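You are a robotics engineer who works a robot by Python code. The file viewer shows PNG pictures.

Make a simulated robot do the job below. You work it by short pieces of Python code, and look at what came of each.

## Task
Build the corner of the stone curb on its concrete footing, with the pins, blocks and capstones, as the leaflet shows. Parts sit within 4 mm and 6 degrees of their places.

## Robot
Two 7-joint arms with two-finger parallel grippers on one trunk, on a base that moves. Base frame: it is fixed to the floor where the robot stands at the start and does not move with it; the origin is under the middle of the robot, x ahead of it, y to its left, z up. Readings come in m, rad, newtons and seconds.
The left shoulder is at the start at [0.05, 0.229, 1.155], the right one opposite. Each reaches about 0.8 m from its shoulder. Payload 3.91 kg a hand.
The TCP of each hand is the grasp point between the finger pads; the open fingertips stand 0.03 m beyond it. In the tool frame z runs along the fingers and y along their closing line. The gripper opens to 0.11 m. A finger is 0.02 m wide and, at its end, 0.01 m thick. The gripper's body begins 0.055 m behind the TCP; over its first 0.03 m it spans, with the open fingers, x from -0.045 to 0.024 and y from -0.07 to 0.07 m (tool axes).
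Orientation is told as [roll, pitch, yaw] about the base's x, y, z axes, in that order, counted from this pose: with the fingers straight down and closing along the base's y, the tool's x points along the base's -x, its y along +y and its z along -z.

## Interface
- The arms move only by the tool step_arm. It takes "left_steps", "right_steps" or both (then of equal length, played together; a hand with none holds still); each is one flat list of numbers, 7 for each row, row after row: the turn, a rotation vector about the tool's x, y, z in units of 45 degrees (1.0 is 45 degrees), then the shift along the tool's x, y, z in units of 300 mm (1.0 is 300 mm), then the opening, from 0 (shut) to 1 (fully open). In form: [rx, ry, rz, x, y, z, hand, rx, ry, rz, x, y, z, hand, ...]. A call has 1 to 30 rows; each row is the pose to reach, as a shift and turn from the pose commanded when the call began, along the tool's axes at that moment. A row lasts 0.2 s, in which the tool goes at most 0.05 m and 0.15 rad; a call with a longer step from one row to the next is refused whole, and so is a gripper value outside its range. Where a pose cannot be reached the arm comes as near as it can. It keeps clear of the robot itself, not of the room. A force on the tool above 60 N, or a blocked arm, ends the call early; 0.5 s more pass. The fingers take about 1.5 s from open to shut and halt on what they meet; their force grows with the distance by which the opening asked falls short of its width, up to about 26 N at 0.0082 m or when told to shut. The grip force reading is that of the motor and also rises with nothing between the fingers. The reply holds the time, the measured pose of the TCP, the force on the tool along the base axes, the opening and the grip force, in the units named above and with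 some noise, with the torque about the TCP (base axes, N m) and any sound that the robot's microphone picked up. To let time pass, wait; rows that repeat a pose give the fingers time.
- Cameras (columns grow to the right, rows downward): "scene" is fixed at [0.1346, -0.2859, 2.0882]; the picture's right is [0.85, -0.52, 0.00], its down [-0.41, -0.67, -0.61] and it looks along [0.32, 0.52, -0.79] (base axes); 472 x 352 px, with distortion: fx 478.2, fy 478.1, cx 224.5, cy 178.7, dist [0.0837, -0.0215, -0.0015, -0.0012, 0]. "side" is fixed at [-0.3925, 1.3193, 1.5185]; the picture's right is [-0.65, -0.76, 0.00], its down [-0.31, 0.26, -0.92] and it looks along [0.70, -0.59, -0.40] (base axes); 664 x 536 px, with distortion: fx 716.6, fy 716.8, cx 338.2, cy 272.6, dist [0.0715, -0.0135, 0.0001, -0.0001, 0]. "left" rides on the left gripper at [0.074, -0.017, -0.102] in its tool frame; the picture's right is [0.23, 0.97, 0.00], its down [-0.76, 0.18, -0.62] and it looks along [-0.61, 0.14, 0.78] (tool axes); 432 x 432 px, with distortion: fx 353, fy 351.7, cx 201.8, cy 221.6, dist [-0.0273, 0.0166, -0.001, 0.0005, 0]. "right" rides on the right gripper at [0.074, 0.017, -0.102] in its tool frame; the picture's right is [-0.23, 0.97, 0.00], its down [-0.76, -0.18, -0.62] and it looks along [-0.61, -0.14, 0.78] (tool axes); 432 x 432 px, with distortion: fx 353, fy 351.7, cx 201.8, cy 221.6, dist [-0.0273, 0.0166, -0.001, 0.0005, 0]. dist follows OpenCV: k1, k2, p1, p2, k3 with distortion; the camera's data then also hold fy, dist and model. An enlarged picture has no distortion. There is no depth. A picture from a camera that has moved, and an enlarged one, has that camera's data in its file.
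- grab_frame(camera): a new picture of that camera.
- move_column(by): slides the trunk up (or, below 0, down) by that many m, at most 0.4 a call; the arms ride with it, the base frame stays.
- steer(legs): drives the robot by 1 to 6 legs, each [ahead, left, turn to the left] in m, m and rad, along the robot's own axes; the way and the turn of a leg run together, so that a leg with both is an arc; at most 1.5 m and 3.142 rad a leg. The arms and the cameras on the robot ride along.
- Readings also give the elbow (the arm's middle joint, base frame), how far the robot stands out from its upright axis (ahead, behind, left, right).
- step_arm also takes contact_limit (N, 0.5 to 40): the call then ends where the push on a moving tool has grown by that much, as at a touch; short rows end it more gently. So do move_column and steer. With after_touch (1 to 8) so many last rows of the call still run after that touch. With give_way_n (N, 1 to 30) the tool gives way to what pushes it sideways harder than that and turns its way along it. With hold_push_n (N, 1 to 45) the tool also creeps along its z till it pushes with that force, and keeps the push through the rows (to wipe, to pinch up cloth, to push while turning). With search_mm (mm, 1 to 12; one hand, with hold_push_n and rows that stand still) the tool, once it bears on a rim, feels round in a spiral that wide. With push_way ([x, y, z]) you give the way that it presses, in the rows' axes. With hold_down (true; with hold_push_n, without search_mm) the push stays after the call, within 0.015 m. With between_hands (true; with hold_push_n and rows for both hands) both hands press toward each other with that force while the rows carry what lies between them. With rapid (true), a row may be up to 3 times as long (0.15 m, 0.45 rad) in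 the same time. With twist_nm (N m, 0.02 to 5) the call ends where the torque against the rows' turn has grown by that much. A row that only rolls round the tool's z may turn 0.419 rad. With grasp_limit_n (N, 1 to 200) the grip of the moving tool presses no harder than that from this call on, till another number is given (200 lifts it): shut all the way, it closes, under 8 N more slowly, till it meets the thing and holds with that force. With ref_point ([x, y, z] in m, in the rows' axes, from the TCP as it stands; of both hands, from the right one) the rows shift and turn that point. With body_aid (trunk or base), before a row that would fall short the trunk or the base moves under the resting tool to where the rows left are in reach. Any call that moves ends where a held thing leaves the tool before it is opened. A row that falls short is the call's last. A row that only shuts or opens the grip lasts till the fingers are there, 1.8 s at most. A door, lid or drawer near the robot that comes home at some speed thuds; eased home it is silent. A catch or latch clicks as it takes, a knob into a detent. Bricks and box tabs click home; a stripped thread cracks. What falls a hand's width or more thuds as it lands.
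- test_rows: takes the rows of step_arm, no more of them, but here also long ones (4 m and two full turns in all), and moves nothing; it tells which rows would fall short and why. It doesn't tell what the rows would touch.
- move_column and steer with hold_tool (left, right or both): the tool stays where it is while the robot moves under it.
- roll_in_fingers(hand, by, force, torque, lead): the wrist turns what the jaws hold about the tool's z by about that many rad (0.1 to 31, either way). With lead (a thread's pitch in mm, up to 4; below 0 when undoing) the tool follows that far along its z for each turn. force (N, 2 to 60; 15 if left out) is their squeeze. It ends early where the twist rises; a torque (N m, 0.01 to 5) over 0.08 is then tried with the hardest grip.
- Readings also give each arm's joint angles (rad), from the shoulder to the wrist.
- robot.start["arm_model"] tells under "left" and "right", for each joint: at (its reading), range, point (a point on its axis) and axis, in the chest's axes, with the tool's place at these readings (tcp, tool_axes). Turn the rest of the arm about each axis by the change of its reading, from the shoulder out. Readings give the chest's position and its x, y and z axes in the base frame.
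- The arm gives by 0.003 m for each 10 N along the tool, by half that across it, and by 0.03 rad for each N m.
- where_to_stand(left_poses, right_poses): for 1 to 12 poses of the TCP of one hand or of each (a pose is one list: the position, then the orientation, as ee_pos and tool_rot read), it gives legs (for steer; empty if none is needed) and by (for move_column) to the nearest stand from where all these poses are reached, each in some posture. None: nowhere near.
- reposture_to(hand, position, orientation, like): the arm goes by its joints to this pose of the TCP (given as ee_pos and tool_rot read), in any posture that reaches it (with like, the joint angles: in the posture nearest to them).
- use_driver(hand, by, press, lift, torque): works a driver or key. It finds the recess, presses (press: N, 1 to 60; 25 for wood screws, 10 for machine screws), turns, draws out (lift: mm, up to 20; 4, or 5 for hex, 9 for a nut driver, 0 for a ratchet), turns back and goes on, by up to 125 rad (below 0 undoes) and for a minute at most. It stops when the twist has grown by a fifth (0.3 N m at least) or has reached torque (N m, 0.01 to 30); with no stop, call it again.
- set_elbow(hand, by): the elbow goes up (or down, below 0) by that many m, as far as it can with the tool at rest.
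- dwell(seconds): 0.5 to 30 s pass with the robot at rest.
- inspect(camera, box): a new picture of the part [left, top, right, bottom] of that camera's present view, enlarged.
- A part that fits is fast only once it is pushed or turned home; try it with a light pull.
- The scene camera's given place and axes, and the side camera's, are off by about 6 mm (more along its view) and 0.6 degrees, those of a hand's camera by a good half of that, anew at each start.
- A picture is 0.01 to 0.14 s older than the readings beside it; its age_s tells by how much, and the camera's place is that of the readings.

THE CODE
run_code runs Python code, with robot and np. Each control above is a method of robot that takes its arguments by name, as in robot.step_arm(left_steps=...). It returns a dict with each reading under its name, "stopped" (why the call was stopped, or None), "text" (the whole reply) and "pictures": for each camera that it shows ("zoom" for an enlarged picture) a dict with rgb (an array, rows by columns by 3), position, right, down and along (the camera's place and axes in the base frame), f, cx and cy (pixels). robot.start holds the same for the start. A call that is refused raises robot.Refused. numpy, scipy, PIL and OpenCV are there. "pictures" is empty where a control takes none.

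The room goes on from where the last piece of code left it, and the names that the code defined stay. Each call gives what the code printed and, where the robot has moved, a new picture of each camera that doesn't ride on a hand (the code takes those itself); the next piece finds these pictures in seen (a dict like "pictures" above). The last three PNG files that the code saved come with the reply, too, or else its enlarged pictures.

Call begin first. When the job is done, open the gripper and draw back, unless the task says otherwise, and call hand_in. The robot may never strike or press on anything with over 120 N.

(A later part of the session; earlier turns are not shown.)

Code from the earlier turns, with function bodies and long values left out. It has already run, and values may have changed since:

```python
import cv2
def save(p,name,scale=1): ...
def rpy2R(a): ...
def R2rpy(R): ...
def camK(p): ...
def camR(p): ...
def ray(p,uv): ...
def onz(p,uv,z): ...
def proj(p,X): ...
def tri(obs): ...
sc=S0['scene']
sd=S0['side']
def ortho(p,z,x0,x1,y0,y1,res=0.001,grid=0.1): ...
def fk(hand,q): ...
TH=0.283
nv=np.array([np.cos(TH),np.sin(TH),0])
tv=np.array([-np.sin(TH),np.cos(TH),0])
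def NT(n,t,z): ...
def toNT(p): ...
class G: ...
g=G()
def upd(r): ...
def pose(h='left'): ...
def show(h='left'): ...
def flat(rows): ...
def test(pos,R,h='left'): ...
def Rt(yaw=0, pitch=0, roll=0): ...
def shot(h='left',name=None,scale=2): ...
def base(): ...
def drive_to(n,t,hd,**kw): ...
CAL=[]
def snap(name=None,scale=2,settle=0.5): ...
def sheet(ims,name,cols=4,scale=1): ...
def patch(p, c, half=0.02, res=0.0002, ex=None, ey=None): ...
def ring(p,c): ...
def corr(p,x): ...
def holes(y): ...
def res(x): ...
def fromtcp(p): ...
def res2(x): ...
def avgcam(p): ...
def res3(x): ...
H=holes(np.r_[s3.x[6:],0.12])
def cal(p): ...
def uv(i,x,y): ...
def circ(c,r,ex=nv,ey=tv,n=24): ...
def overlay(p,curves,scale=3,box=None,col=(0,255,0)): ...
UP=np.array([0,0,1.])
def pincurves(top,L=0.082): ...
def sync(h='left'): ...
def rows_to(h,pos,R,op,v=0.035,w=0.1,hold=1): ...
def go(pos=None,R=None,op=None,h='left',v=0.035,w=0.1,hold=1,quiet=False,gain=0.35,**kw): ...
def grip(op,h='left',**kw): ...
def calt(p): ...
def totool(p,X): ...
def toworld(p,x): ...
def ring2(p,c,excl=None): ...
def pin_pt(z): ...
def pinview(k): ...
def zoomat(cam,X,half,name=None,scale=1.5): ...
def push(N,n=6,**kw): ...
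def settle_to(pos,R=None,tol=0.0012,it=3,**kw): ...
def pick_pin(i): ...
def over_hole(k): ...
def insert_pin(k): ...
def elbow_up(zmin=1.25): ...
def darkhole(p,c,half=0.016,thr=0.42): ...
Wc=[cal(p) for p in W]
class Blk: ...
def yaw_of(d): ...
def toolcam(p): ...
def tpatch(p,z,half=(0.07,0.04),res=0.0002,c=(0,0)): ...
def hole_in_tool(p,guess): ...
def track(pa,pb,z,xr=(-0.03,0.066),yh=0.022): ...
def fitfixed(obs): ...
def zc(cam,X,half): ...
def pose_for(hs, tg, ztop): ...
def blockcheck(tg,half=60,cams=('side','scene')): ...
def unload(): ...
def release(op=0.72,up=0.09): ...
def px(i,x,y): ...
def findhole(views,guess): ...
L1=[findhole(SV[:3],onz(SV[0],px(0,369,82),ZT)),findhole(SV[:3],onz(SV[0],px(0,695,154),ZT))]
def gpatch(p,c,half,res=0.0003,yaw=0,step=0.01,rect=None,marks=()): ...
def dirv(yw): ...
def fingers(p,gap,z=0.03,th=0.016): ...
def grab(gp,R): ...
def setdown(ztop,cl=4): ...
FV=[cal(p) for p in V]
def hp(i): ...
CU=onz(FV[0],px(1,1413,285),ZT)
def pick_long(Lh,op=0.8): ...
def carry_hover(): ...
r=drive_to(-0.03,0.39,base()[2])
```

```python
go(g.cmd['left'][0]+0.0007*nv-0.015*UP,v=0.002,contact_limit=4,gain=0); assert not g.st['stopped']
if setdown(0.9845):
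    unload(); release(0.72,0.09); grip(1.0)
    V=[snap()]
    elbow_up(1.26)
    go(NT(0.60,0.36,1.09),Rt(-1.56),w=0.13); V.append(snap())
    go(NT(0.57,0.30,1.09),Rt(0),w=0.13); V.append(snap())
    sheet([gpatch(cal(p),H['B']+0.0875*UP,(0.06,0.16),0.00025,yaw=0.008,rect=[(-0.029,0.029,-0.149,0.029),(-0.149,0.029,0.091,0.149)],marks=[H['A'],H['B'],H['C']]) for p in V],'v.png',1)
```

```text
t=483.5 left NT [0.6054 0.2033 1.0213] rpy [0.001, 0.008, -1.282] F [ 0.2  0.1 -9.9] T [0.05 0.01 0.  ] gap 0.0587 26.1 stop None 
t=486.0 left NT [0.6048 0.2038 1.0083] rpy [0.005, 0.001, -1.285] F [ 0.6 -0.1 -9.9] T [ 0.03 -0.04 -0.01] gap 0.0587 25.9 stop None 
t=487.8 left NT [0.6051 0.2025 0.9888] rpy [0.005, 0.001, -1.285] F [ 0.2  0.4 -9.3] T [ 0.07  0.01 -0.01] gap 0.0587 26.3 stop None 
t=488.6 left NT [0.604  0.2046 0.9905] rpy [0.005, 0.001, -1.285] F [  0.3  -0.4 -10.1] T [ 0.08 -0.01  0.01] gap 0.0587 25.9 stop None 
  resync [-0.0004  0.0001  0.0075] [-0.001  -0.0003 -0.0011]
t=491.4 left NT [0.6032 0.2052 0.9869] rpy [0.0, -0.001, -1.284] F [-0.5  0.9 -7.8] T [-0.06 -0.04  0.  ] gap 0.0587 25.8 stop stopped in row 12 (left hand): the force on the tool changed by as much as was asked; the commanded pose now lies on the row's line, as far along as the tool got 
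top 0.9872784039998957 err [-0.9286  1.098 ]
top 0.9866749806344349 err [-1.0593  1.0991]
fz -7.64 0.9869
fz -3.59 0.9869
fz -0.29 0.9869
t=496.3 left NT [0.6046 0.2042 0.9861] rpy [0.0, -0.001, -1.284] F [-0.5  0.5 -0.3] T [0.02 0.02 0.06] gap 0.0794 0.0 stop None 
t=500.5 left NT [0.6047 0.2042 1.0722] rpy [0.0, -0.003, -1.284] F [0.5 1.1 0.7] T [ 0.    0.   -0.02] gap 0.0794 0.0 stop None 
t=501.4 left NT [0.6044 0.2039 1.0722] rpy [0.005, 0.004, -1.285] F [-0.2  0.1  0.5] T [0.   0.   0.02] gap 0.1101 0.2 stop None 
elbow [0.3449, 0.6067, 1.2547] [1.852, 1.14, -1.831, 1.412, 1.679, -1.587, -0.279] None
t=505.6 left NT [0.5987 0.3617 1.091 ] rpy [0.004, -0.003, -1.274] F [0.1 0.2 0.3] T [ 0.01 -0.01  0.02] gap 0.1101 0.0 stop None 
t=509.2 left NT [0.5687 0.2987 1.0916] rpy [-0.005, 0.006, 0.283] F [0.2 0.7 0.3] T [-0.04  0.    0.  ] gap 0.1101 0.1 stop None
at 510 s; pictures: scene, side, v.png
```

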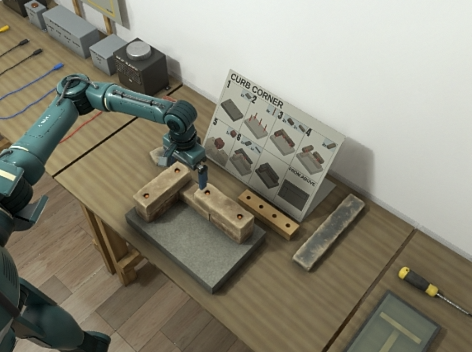

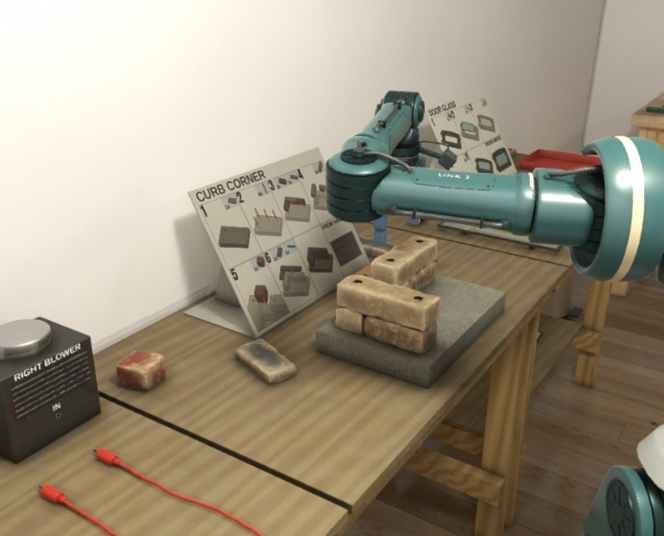

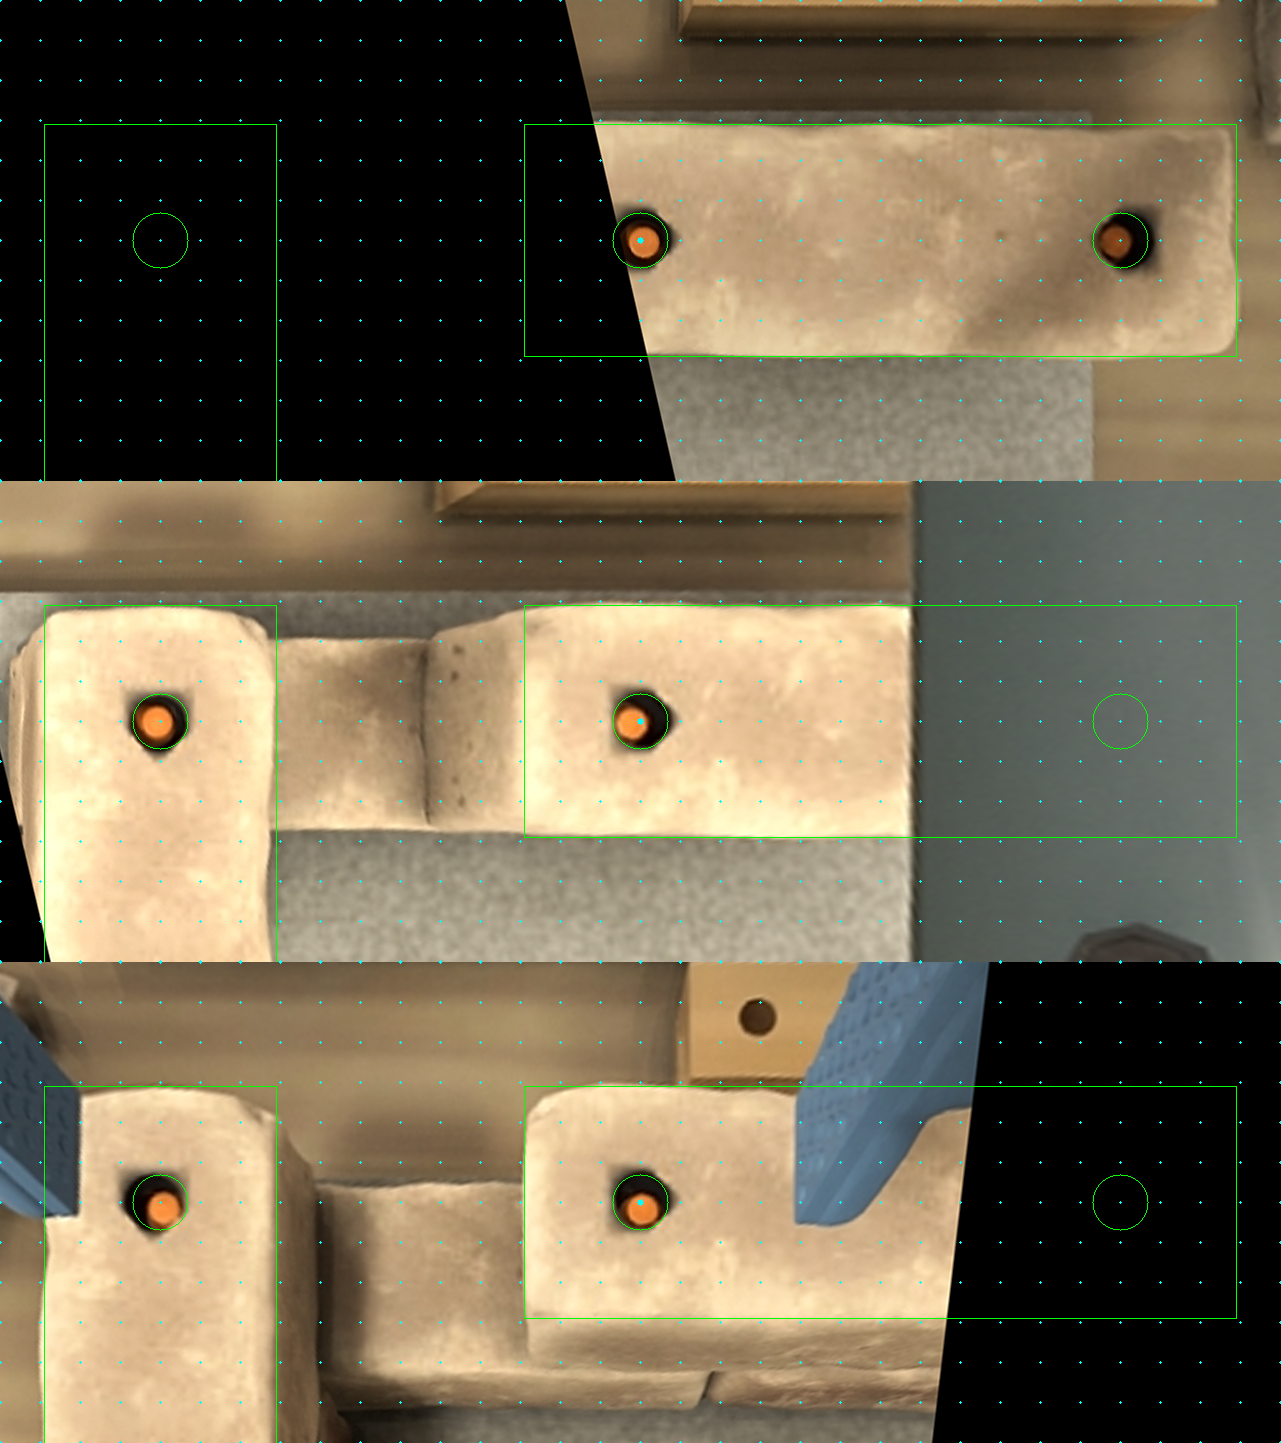

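```python
def hzoom(X,half):
    p=snap(); u=proj(cal(p),X)
    box=[int(max(0,u[0]-half)),int(max(0,u[1]-half)),int(min(432,u[0]+half)),int(min(432,u[1]+half))]
    z=robot.inspect(camera='left',box=box)['pictures']['zoom']; z['tcp'],z['R']=p['tcp'],p['R']
    return p,z
def leaf(t,s): return NT(0.777+0.5*s,t,0.860+0.866*s)
go(NT(0.66,0.17,1.08),Rt(-0.2,0.15))
LP,LZ1=hzoom(leaf(0.10,0.055),75)
_,LZ2=hzoom(leaf(0.205,0.055),75)
go(NT(0.68,0.35,1.08),Rt(0,0.2))
LP2,LZ3=hzoom(leaf(0.305,0.06),75)
_,LZ4=hzoom(leaf(0.41,0.06),85)
sheet([np.rot90(z['rgb'],2) for z in (LZ1,LZ2,LZ3,LZ4)],'v.png',2,2)
```

```text
t=511.7 left NT [0.658  0.1715 1.0816] rpy [0.002, -0.147, 0.082] F [-1.1 -0.1  0.2] T [ 0.01 -0.01  0.01] gap 0.1101 0.1 stop None 
t=514.8 left NT [0.683  0.3503 1.0806] rpy [0.002, -0.194, 0.282] F [0.6 0.  0.4] T [-0.   -0.01 -0.01] gap 0.1101 0.0 stop None
at 516 s; pictures: scene, side, v.png
```

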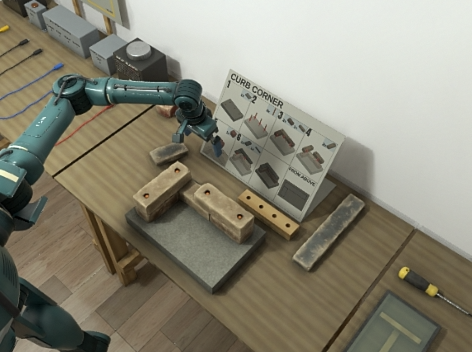

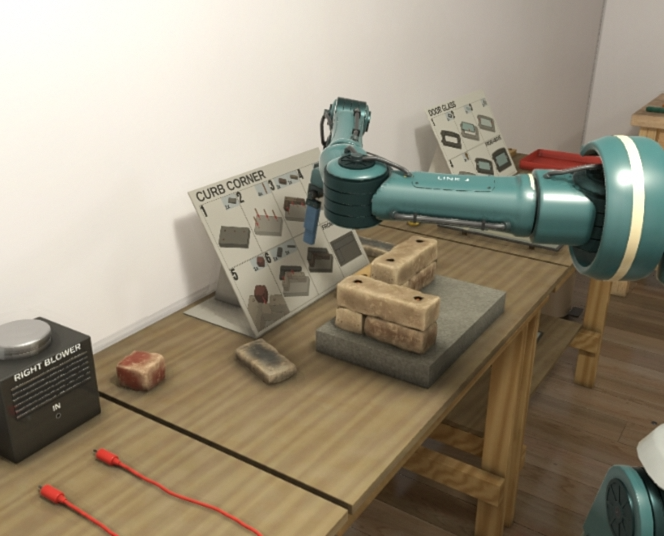

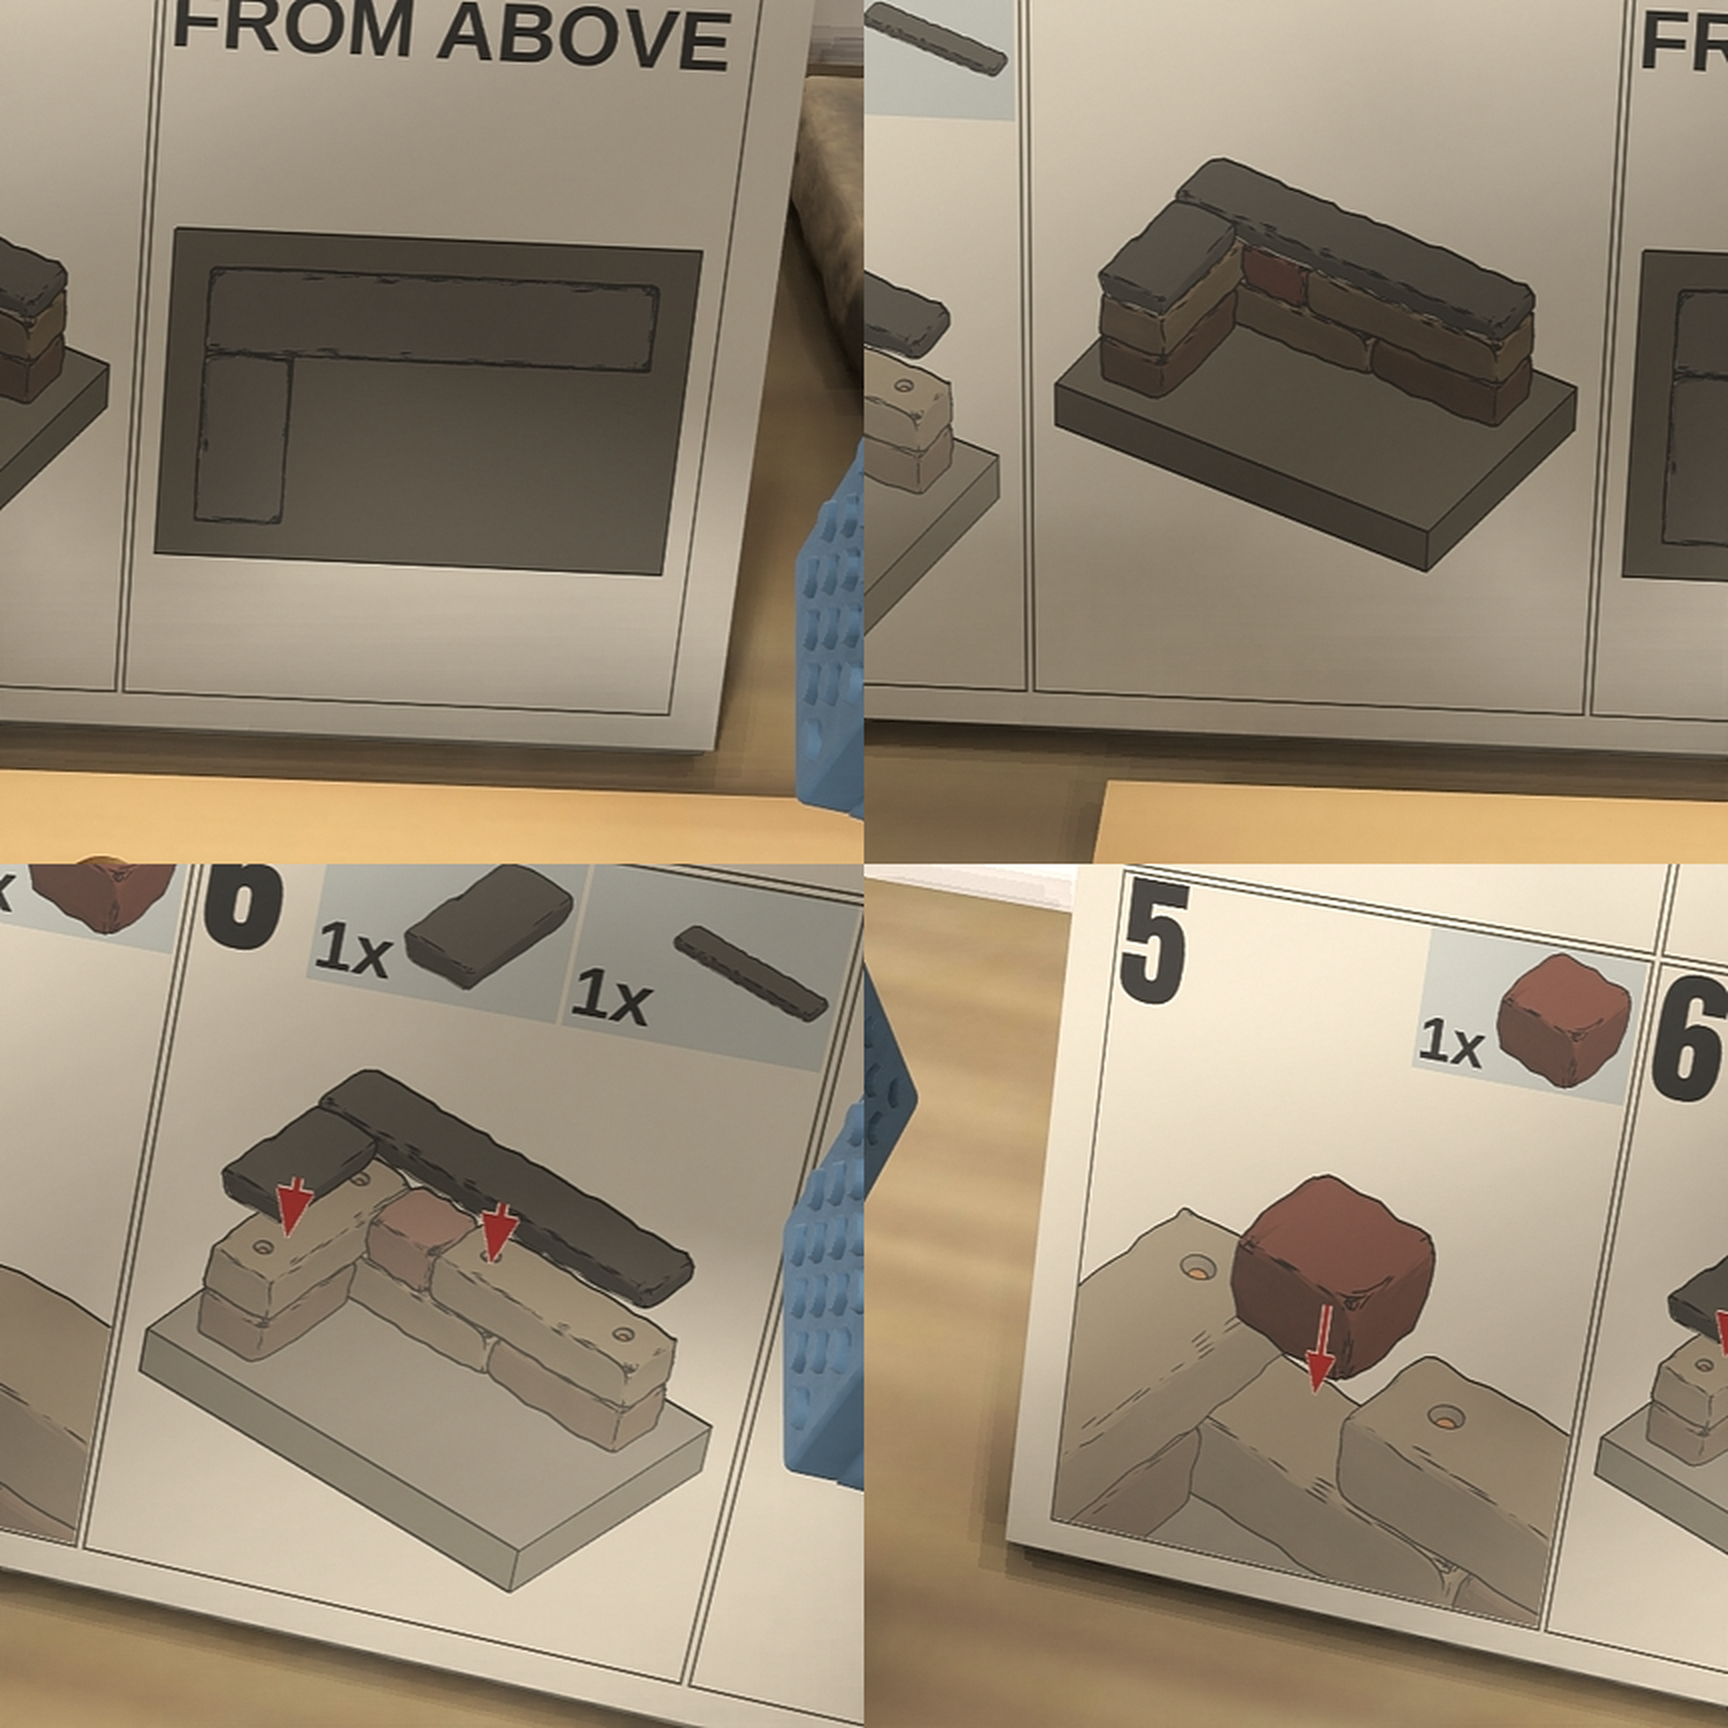

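```python
fy=0.2909-TH; fn=dirv(fy); ft=dirv(fy+np.pi/2)
def toF(X): d=X-H['A']; return np.array([d@fn,d@ft,X[2]])
for i,u in [(0,(291,185)),(6,(930-864,638-432)),(6,(1165-864,665-432)),(2,(1010-864,258)),(1,(484-432,154))]:
    print(i,toF(onz(cal(CAL[i]),u,0.8968)))
print(toF(onz(Wc[0],(381,22.5),0.8968)),toF(onz(Wc[0],(277,277.5),0.8968)))
im=np.ascontiguousarray(np.rot90(LZ1['rgb'],2))
src=np.float32((np.array([[175,227],[702,251],[662,575],[154,553]])+0.5)/2-0.5)
sc_=3500; dst=np.float32([[0,0],[0.35,0],[0.35,0.23],[0,0.23]])*sc_+20
Hm=cv2.getPerspectiveTransform(src,dst)
out=cv2.warpPerspective(im,Hm,(int(0.35*sc_)+40,int(0.23*sc_)+40),flags=cv2.INTER_CUBIC)
out=np.clip((out.astype(float)-30)*3,0,255).astype(np.uint8)
for x in (0.026,0.084,0.324): cv2.line(out,(int(x*sc_+20),0),(int(x*sc_+20),60),(0,255,0),1)
for y in (0.026,0.084,0.086,0.204): cv2.line(out,(0,int(y*sc_+20)),(80,int(y*sc_+20)),(0,255,0),1)
save(out,'v.png')
print('blower',toNT(onz(FV[2],px(3,1122,1358),0.852)),toNT(onz(FV[0],px(1,1630,272),0.852)),toNT(onz(FV[2],px(3,1327,1335),0.852)))
print(tri([(corr(sd,g.fx['side']),(89,335)),(corr(sc,g.fx['scene']),(140,69))]),toNT(tri([(corr(sd,g.fx['side']),(89,335)),(corr(sc,g.fx['scene']),(140,69))])[0]))
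```

```text
0 [0.051  0.0573 0.8968]
6 [0.053  0.0535 0.8968]
6 [-0.173   0.0518  0.8968]
2 [ 0.0546 -0.2921  0.8968]
1 [ 0.0592 -0.295   0.8968]
[-0.1744 -0.2951  0.8968] [ 0.0511 -0.2944  0.8968]
blower [0.9434 0.7835 0.852 ] [0.8252 0.7855 0.852 ] [0.8252 0.7825 0.852 ]
(array([0.5694, 0.9824, 0.9958]), [array([-1.6, -1.6]), array([-0.2,  1. ])]) [0.821  0.7844 0.9958]
at 516 s; pictures: v.png
```

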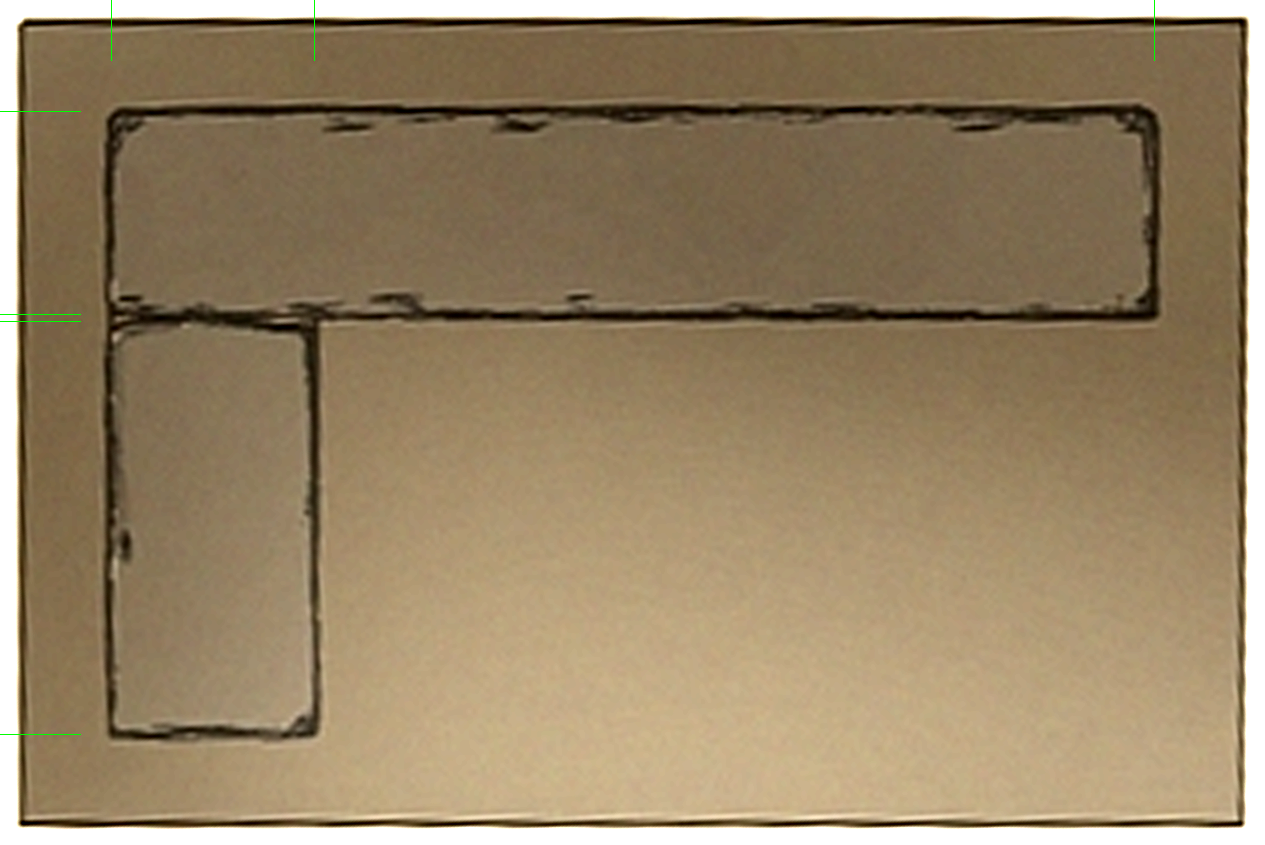

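```python
go(NT(0.56,0.45,1.09),Rt(0.5))
r=drive_to(0.068,0.45,base()[2]); sync(); sync('right')
ywC=0.23; CUc=CU+0.0045*dirv(0.2)+0.0008*dirv(0.2+np.pi/2); print(toNT(CUc))
go(NT(0.74,0.63,1.06),Rt(1.2),w=0.13)
gp=np.r_[CUc[:2],0.8965]; Rg=Rt(ywC+np.pi/2)
print(test(gp+0.1*UP,Rg))
go(gp+0.10*UP,Rg,op=0.75); k=snap()
print(test(gp,Rg))
go(gp+0.05*UP,Rg,v=0.02); k2=snap()
sheet([gpatch(cal(p),CUc,(0.05,0.05),0.0002,yaw=ywC,rect=[(-0.029,0.029,-0.029,0.029)]) for p in FV+[k,k2]],'c.png',3)
print(g.st['left_elbow'],g.st['left_joint angles'])
```

```text
t=517.8 left NT [0.5592 0.4497 1.087 ] rpy [-0.002, 0.0, 0.785] F [-0.2 -1.1  0. ] T [ 0.03  0.02 -0.01] gap 0.1101 0.0 stop None 
base NT [0.0724 0.445  0.    ] -0.749 None [0.358, 0.295, 0.586, 0.583]
t=519.8 left NT [0.6599 0.5042 1.0871] rpy [-0.002, -0.001, 0.783] F [-0.3 -0.5 -0.1] T [ 0.    0.04 -0.01] gap 0.1101 0.1 stop None 
[0.8395 0.6823 0.8955]
t=521.8 left NT [0.7428 0.6293 1.0608] rpy [-0.003, -0.002, 1.484] F [-0.4  0.4 -0.6] T [0.   0.   0.01] gap 0.1101 0.3 stop None 
every row is in reach
t=524.2 left NT [0.8406 0.6821 0.9963] rpy [0.002, 0.001, 2.087] F [-0.4 -0.3  0.3] T [0.   0.   0.01] gap 0.0828 0.2 stop None 
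every row is in reach
t=525.9 left NT [0.839  0.6806 0.9447] rpy [0.001, 0.001, 2.087] F [ 0.4 -0.6  0.5] T [-0.02  0.01 -0.02] gap 0.0828 0.0 stop None 
[0.3304, 0.8205, 1.2112] [1.745, 1.693, -2.114, 0.81, 1.817, -1.292, 1.92]
at 526 s; pictures: scene, side, c.png
```

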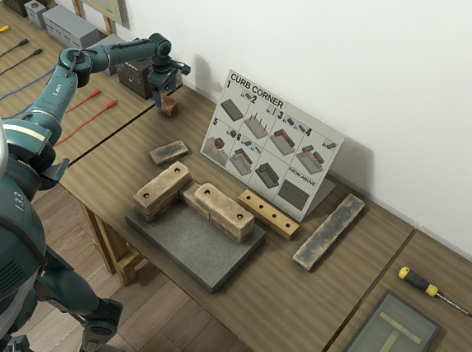

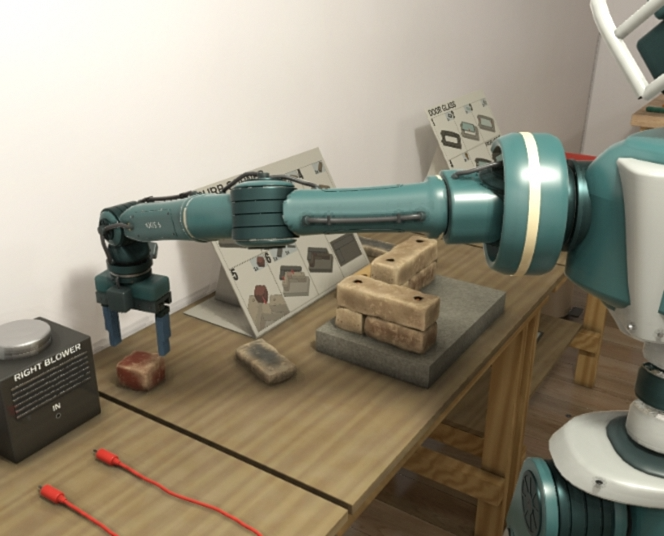

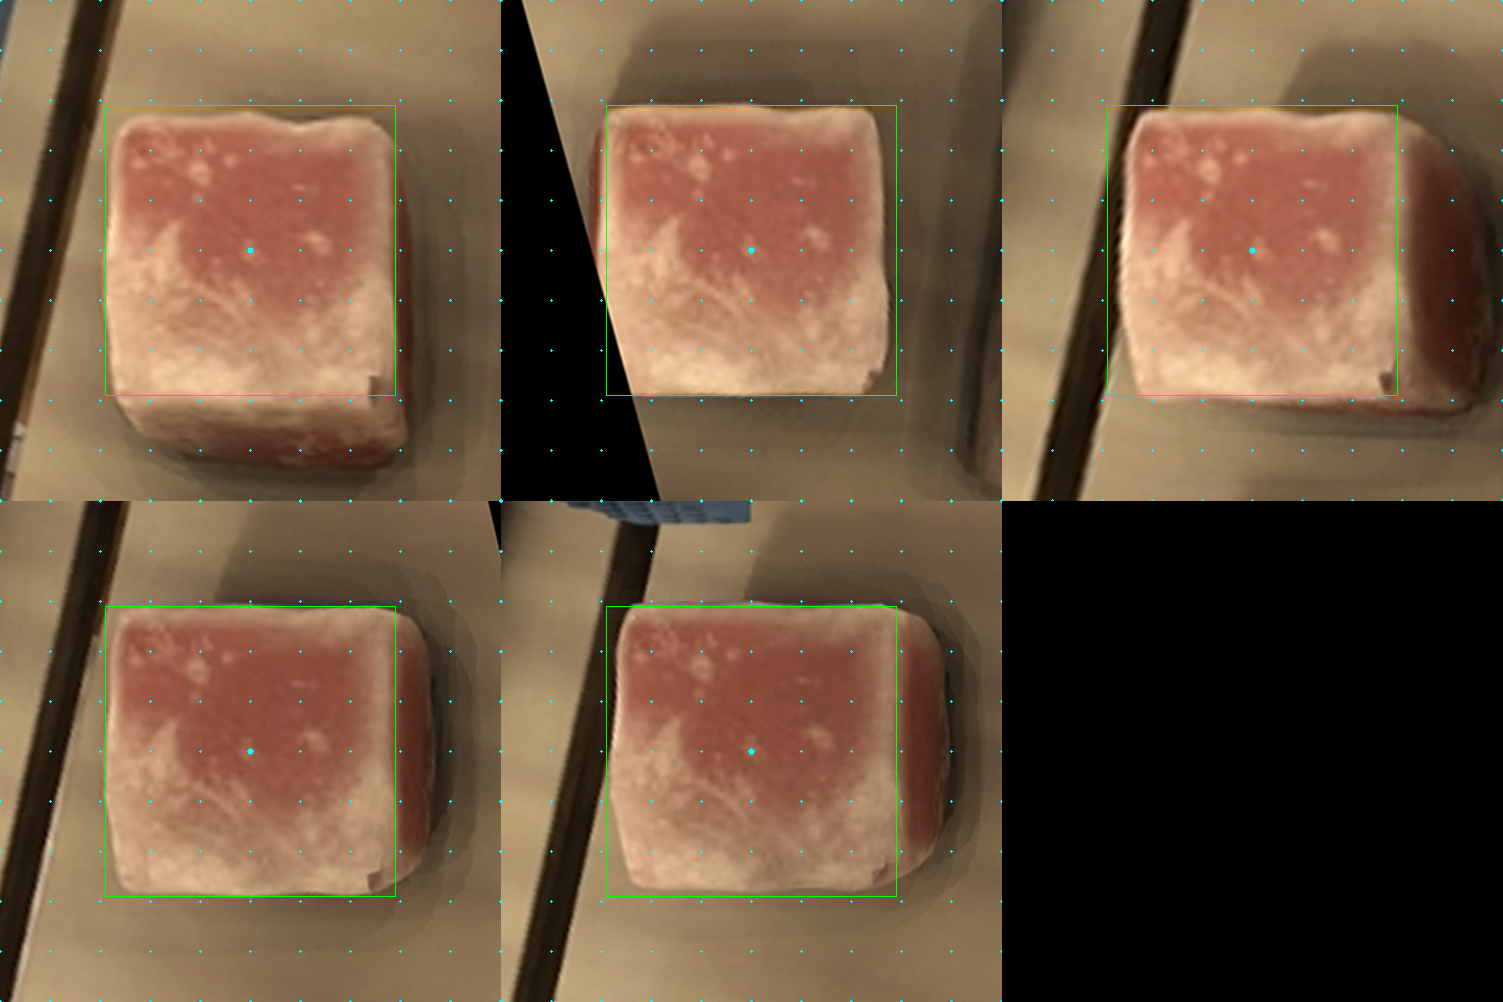

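```python
a,b,c=grab(gp,Rg)
ctr=totool(a,CUc); print(ctr)
f,cc,ang=track(a,c,ctr[2],xr=(-0.022,0.022)); print(cc,ang,f(ctr))
# compare texture with the survey picture to place the centre in the hand
def in_hand(p,ref,cw,yaw_ref,z,half):
    A_=hp(gpatch(ref,cw,half,0.0002,yaw=yaw_ref,step=0)); B_=hp(tpatch(p,z,half)[0])
    cc,Wm=cv2.findTransformECC(A_,B_,np.eye(2,3,dtype=np.float32),cv2.MOTION_EUCLIDEAN,(3,200,1e-6),None,1)
    m=np.array([half[1],half[0]])/0.0002; o=Wm@np.r_[m,1]-m
    return cc,np.array([o[1]*0.0002,-o[0]*0.0002,z]),np.arctan2(Wm[1,0],Wm[0,0])
for ref in FV+[cal(k)]: print(in_hand(c,ref,CUc,ywC+np.pi/2,ctr[2],(0.022,0.022)))
im=tpatch(c,ctr[2],(0.05,0.05))[0].copy(); cv2.rectangle(im,(105,105),(395,395),(0,255,0),1); save(im,'c.png',1.5)
```

```text
t=529.2 left NT [0.8382 0.6829 0.8968] rpy [0.001, 0.001, 2.087] F [ 0.6 -0.1 -0.3] T [-0.   -0.01  0.01] gap 0.0828 0.0 stop None 
t=530.2 left NT [0.8416 0.6826 0.8961] rpy [0.001, -0.001, 2.076] F [-0.2  0.5  0.1] T [-0.01  0.    0.01] gap 0.0828 0.2 stop None 
t=531.9 left NT [0.8415 0.6828 0.8963] rpy [0.001, 0.001, 2.076] F [-1.3  0.1  0.1] T [-0.06 -0.03  0.03] gap 0.0584 26.1 stop None 
t=532.4 left NT [0.8414 0.6828 0.8963] rpy [0.001, 0.001, 2.076] F [ 0.1 -0.2  0.7] T [ 0.05 -0.    0.02] gap 0.0584 26.0 stop None 
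t=534.1 left NT [0.8404 0.6836 0.9151] rpy [0.001, 0.001, 2.076] F [-0.6  0.3 -3.9] T [-0.   -0.01  0.04] gap 0.0584 26.3 stop None 
t=535.1 left NT [0.8403 0.6836 0.915 ] rpy [0.001, 0.001, 2.076] F [-0.1 -0.2 -2.8] T [ 0.04  0.02 -0.02] gap 0.0584 25.9 stop None 
[0.07, 0.06, -3.21]
[-0.      0.0021  0.0008]
0.9470066185944097 0.00057998626 [0.     0.0014 0.0008]
(0.9087088983254157, array([-0.0014,  0.0008,  0.0008]), np.float32(-0.008041731))
Traceback (most recent call last):
  File "code60", line 11, in <module>
    for ref in FV+[cal(k)]: print(in_hand(c,ref,CUc,ywC+np.pi/2,ctr[2],(0.022,0.022)))
                                  ~~~~~~~^^^^^^^^^^^^^^^^^^^^^^^^^^^^^^^^^^^^^^^^^^^^
  File "code60", line 8, in in_hand
    cc,Wm=cv2.findTransformECC(A_,B_,np.eye(2,3,dtype=np.float32),cv2.MOTION_EUCLIDEAN,(3,200,1e-6),None,1)
          ~~~~~~~~~~~~~~~~~~~~^^^^^^^^^^^^^^^^^^^^^^^^^^^^^^^^^^^^^^^^^^^^^^^^^^^^^^^^^^^^^^^^^^^^^^^^^^^^^
cv2.error: OpenCV(4.12.0) /io/opencv/modules/video/src/ecc.cpp:589: error: (-7:Iterations do not converge) The algorithm stopped before its convergence. The correlation is going to be minimized. Images may be uncorrelated or non-overlapped in function 'findTransformECC'
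at 535 s; pictures: scene, side, v.png
```

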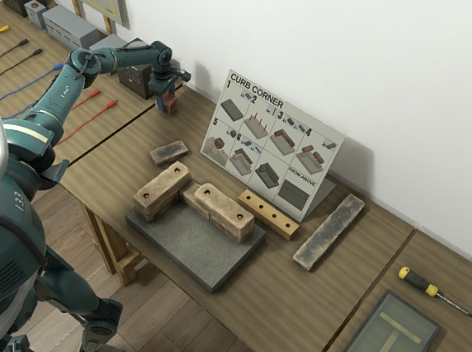

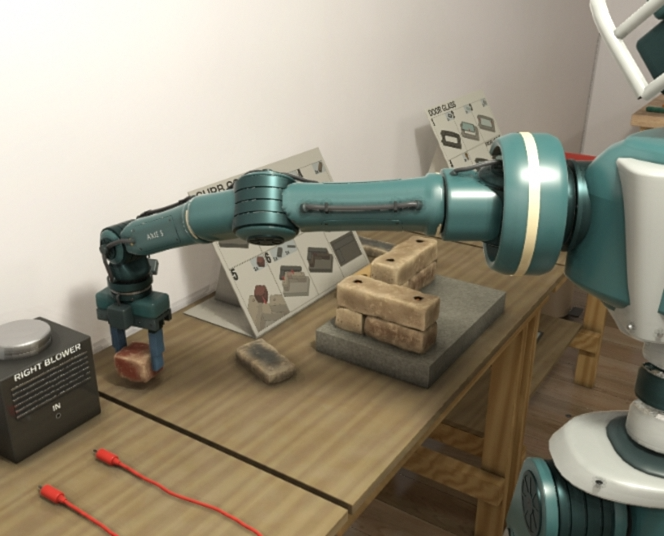

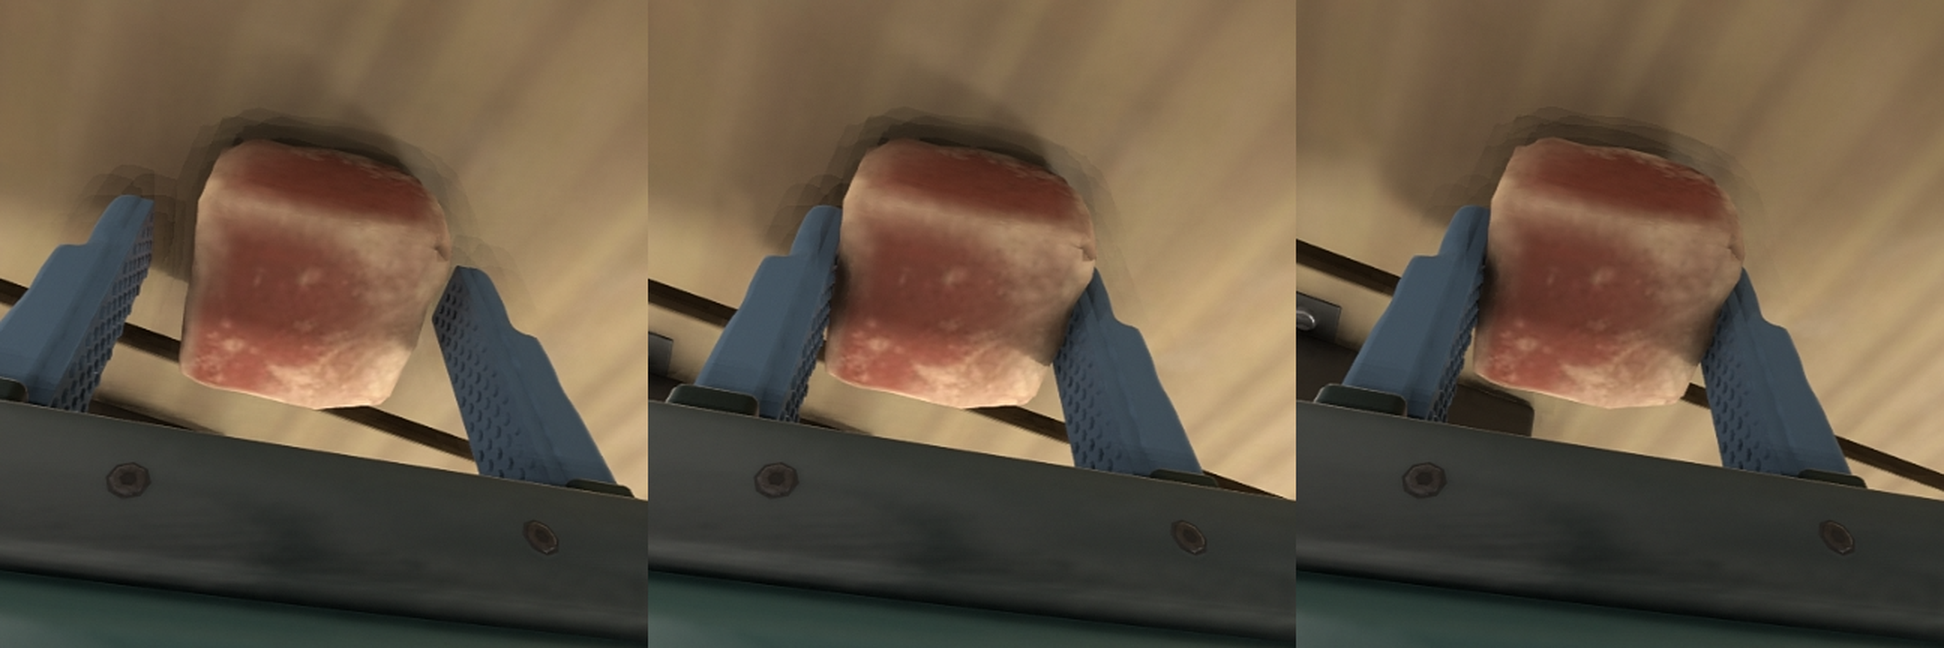

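```python
for ref in [FV[2],cal(k),cal(k2)]:
    try: print(in_hand(c,ref,CUc,ywC+np.pi/2,ctr[2],(0.022,0.022)))
    except Exception as e: print('no fit')
g.hs=[np.array([-0.001,0.0003,0.0008]),np.array([-0.061,0.0003,0.0008])]
Fc=(H['A']+H['B'])/2; g.tg=[Fc,H['A']]
c0=g.cmd['left'][0]
go(np.r_[c0[:2],1.0],v=0.02)
go(NT(0.68,0.56,1.075),Rt(1.4),v=0.025)
P_,R_,yw=pose_for(g.hs,g.tg,1.075); print(toNT(P_),yw,test(P_,R_))
print(g.st['left_elbow'],g.st['left_joint angles'])
```

```text
(0.9205851726751064, array([-0.0014,  0.0006,  0.0008]), np.float32(-0.0063212314))
(0.9459649465425092, array([-0.0008,  0.0001,  0.0008]), np.float32(-0.0052791415))
(0.9321802722833147, array([-0.0015,  0.0007,  0.0008]), np.float32(-0.0061126384))
t=536.8 left NT [0.8402 0.6834 0.9994] rpy [0.001, -0.001, 2.076] F [ 0.3 -1.  -3.6] T [-0.01  0.02  0.  ] gap 0.0584 25.7 stop None 
t=539.4 left NT [0.6823 0.5596 1.0764] rpy [-0.003, 0.003, 1.679] F [ 0.  -0.3 -3.7] T [-0.03  0.02 -0.01] gap 0.0584 25.6 stop None 
[0.6037 0.3169 1.0758] 1.5786911700710498 every row is in reach
[0.2437, 0.8755, 1.2089] [1.695, 2.039, -1.506, 1.88, 1.571, -1.752, 2.265]
at 539 s; pictures: scene, side
```

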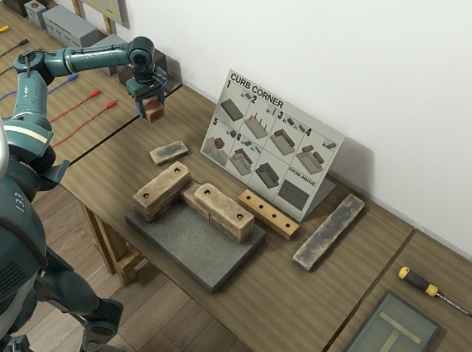

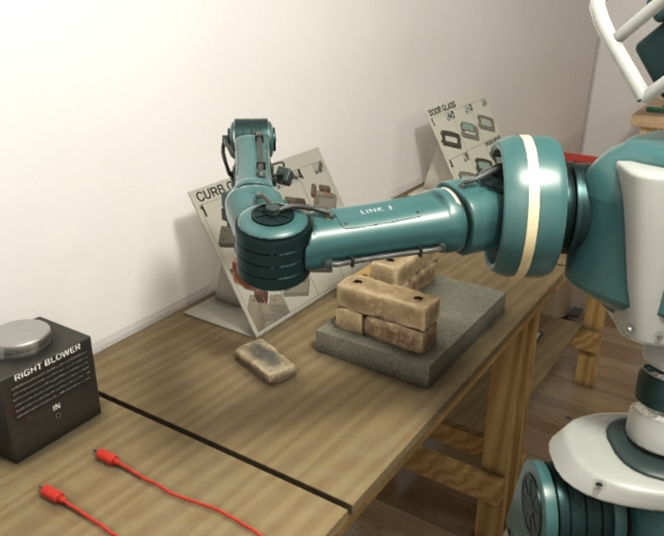

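```python
g.hs=[np.array([-0.0012,0.0004,0.0008]),np.array([-0.0612,0.0004,0.0008])]
r=drive_to(0.06,0.10,-0.25); sync(); sync('right')
P_,R_,yw=pose_for(g.hs,g.tg,1.075); tx=test(P_,R_); print(toNT(P_),yw,tx); assert 'every' in tx
go(P_,R_,v=0.02,w=0.08)
print(g.st['left_elbow'],g.st['left_joint angles'])
P_,R_,yw=pose_for(g.hs,g.tg,1.036)
go(P_,R_,v=0.01,contact_limit=4); settle_to(P_,R_,it=2)
def box(cen,R,hx,hy,hz):
    c=[cen+R@np.array([sx*hx,sy*hy,0]) for sx,sy in ((1,1),(1,-1),(-1,-1),(-1,1),(1,1))]
    lo=[x-hz*UP for x in c]
    return [c,lo]+[[c[i],lo[i]] for i in range(4)]
def loosecheck(hx,hy,hz,half=55):
    p=snap(); w_=toworld(p,g.hs[0]); d=toworld(p,g.hs[1])-w_
    print('centre',toNT(w_),'err mm',toNT(w_-g.tg[0])[:2]*1000,'yaw err',yaw_of(d)-yaw_of(g.tg[1]-g.tg[0]))
    for i,cam in enumerate(('side','scene')):
        z=zc(cam,w_-0.03*UP,half*(1 if cam=='side' else 0.8)); save(overlay(z,box(w_,p['R'],hx,hy,hz),2),f'z{i}.png',0.75 if cam=='side' else 1)
    save(overlay(calt(p),[circ(H[k]+0.088*UP,0.007) for k in 'ABCD'],2),'c.png')
    return p
p=loosecheck(0.029,0.029,0.044)
```

```text
base NT [0.0547 0.1013 0.    ] -0.235 None [0.358, 0.295, 0.641, 0.583]
t=543.0 left NT [0.5316 0.4991 1.0742] rpy [0.0, 0.003, 2.191] F [-0.2  0.2 -4. ] T [ 0.01 -0.05 -0.01] gap 0.0584 25.7 stop None 
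[0.6038 0.3167 1.0758] 1.5786911700710498 every row is in reach
t=545.9 left NT [0.6042 0.3178 1.0774] rpy [-0.005, 0.002, 1.863] F [ 0.2  0.4 -2.8] T [ 0.01 -0.   -0.03] gap 0.0584 26.0 stop None 
[0.2292, 0.6171, 1.2276] [1.62, 1.534, -1.478, 1.864, 1.611, -1.702, 2.431]
t=548.3 left NT [0.6037 0.3177 1.0374] rpy [-0.005, 0.002, 1.861] F [ 0.2 -0.2 -3.1] T [-0.01  0.01 -0.03] gap 0.0584 26.0 stop None 
t=548.3 left NT [0.6037 0.3177 1.0374] rpy [-0.005, 0.002, 1.861] F [ 0.2 -0.2 -3.1] T [-0.01  0.01 -0.03] gap 0.0584 26.0 stop None 
centre [0.6034 0.3189 1.0368] err mm [0.0405 1.0167] yaw err 0.0013088299289494287
at 549 s; pictures: scene, side, z0.png, z1.png, c.png
```

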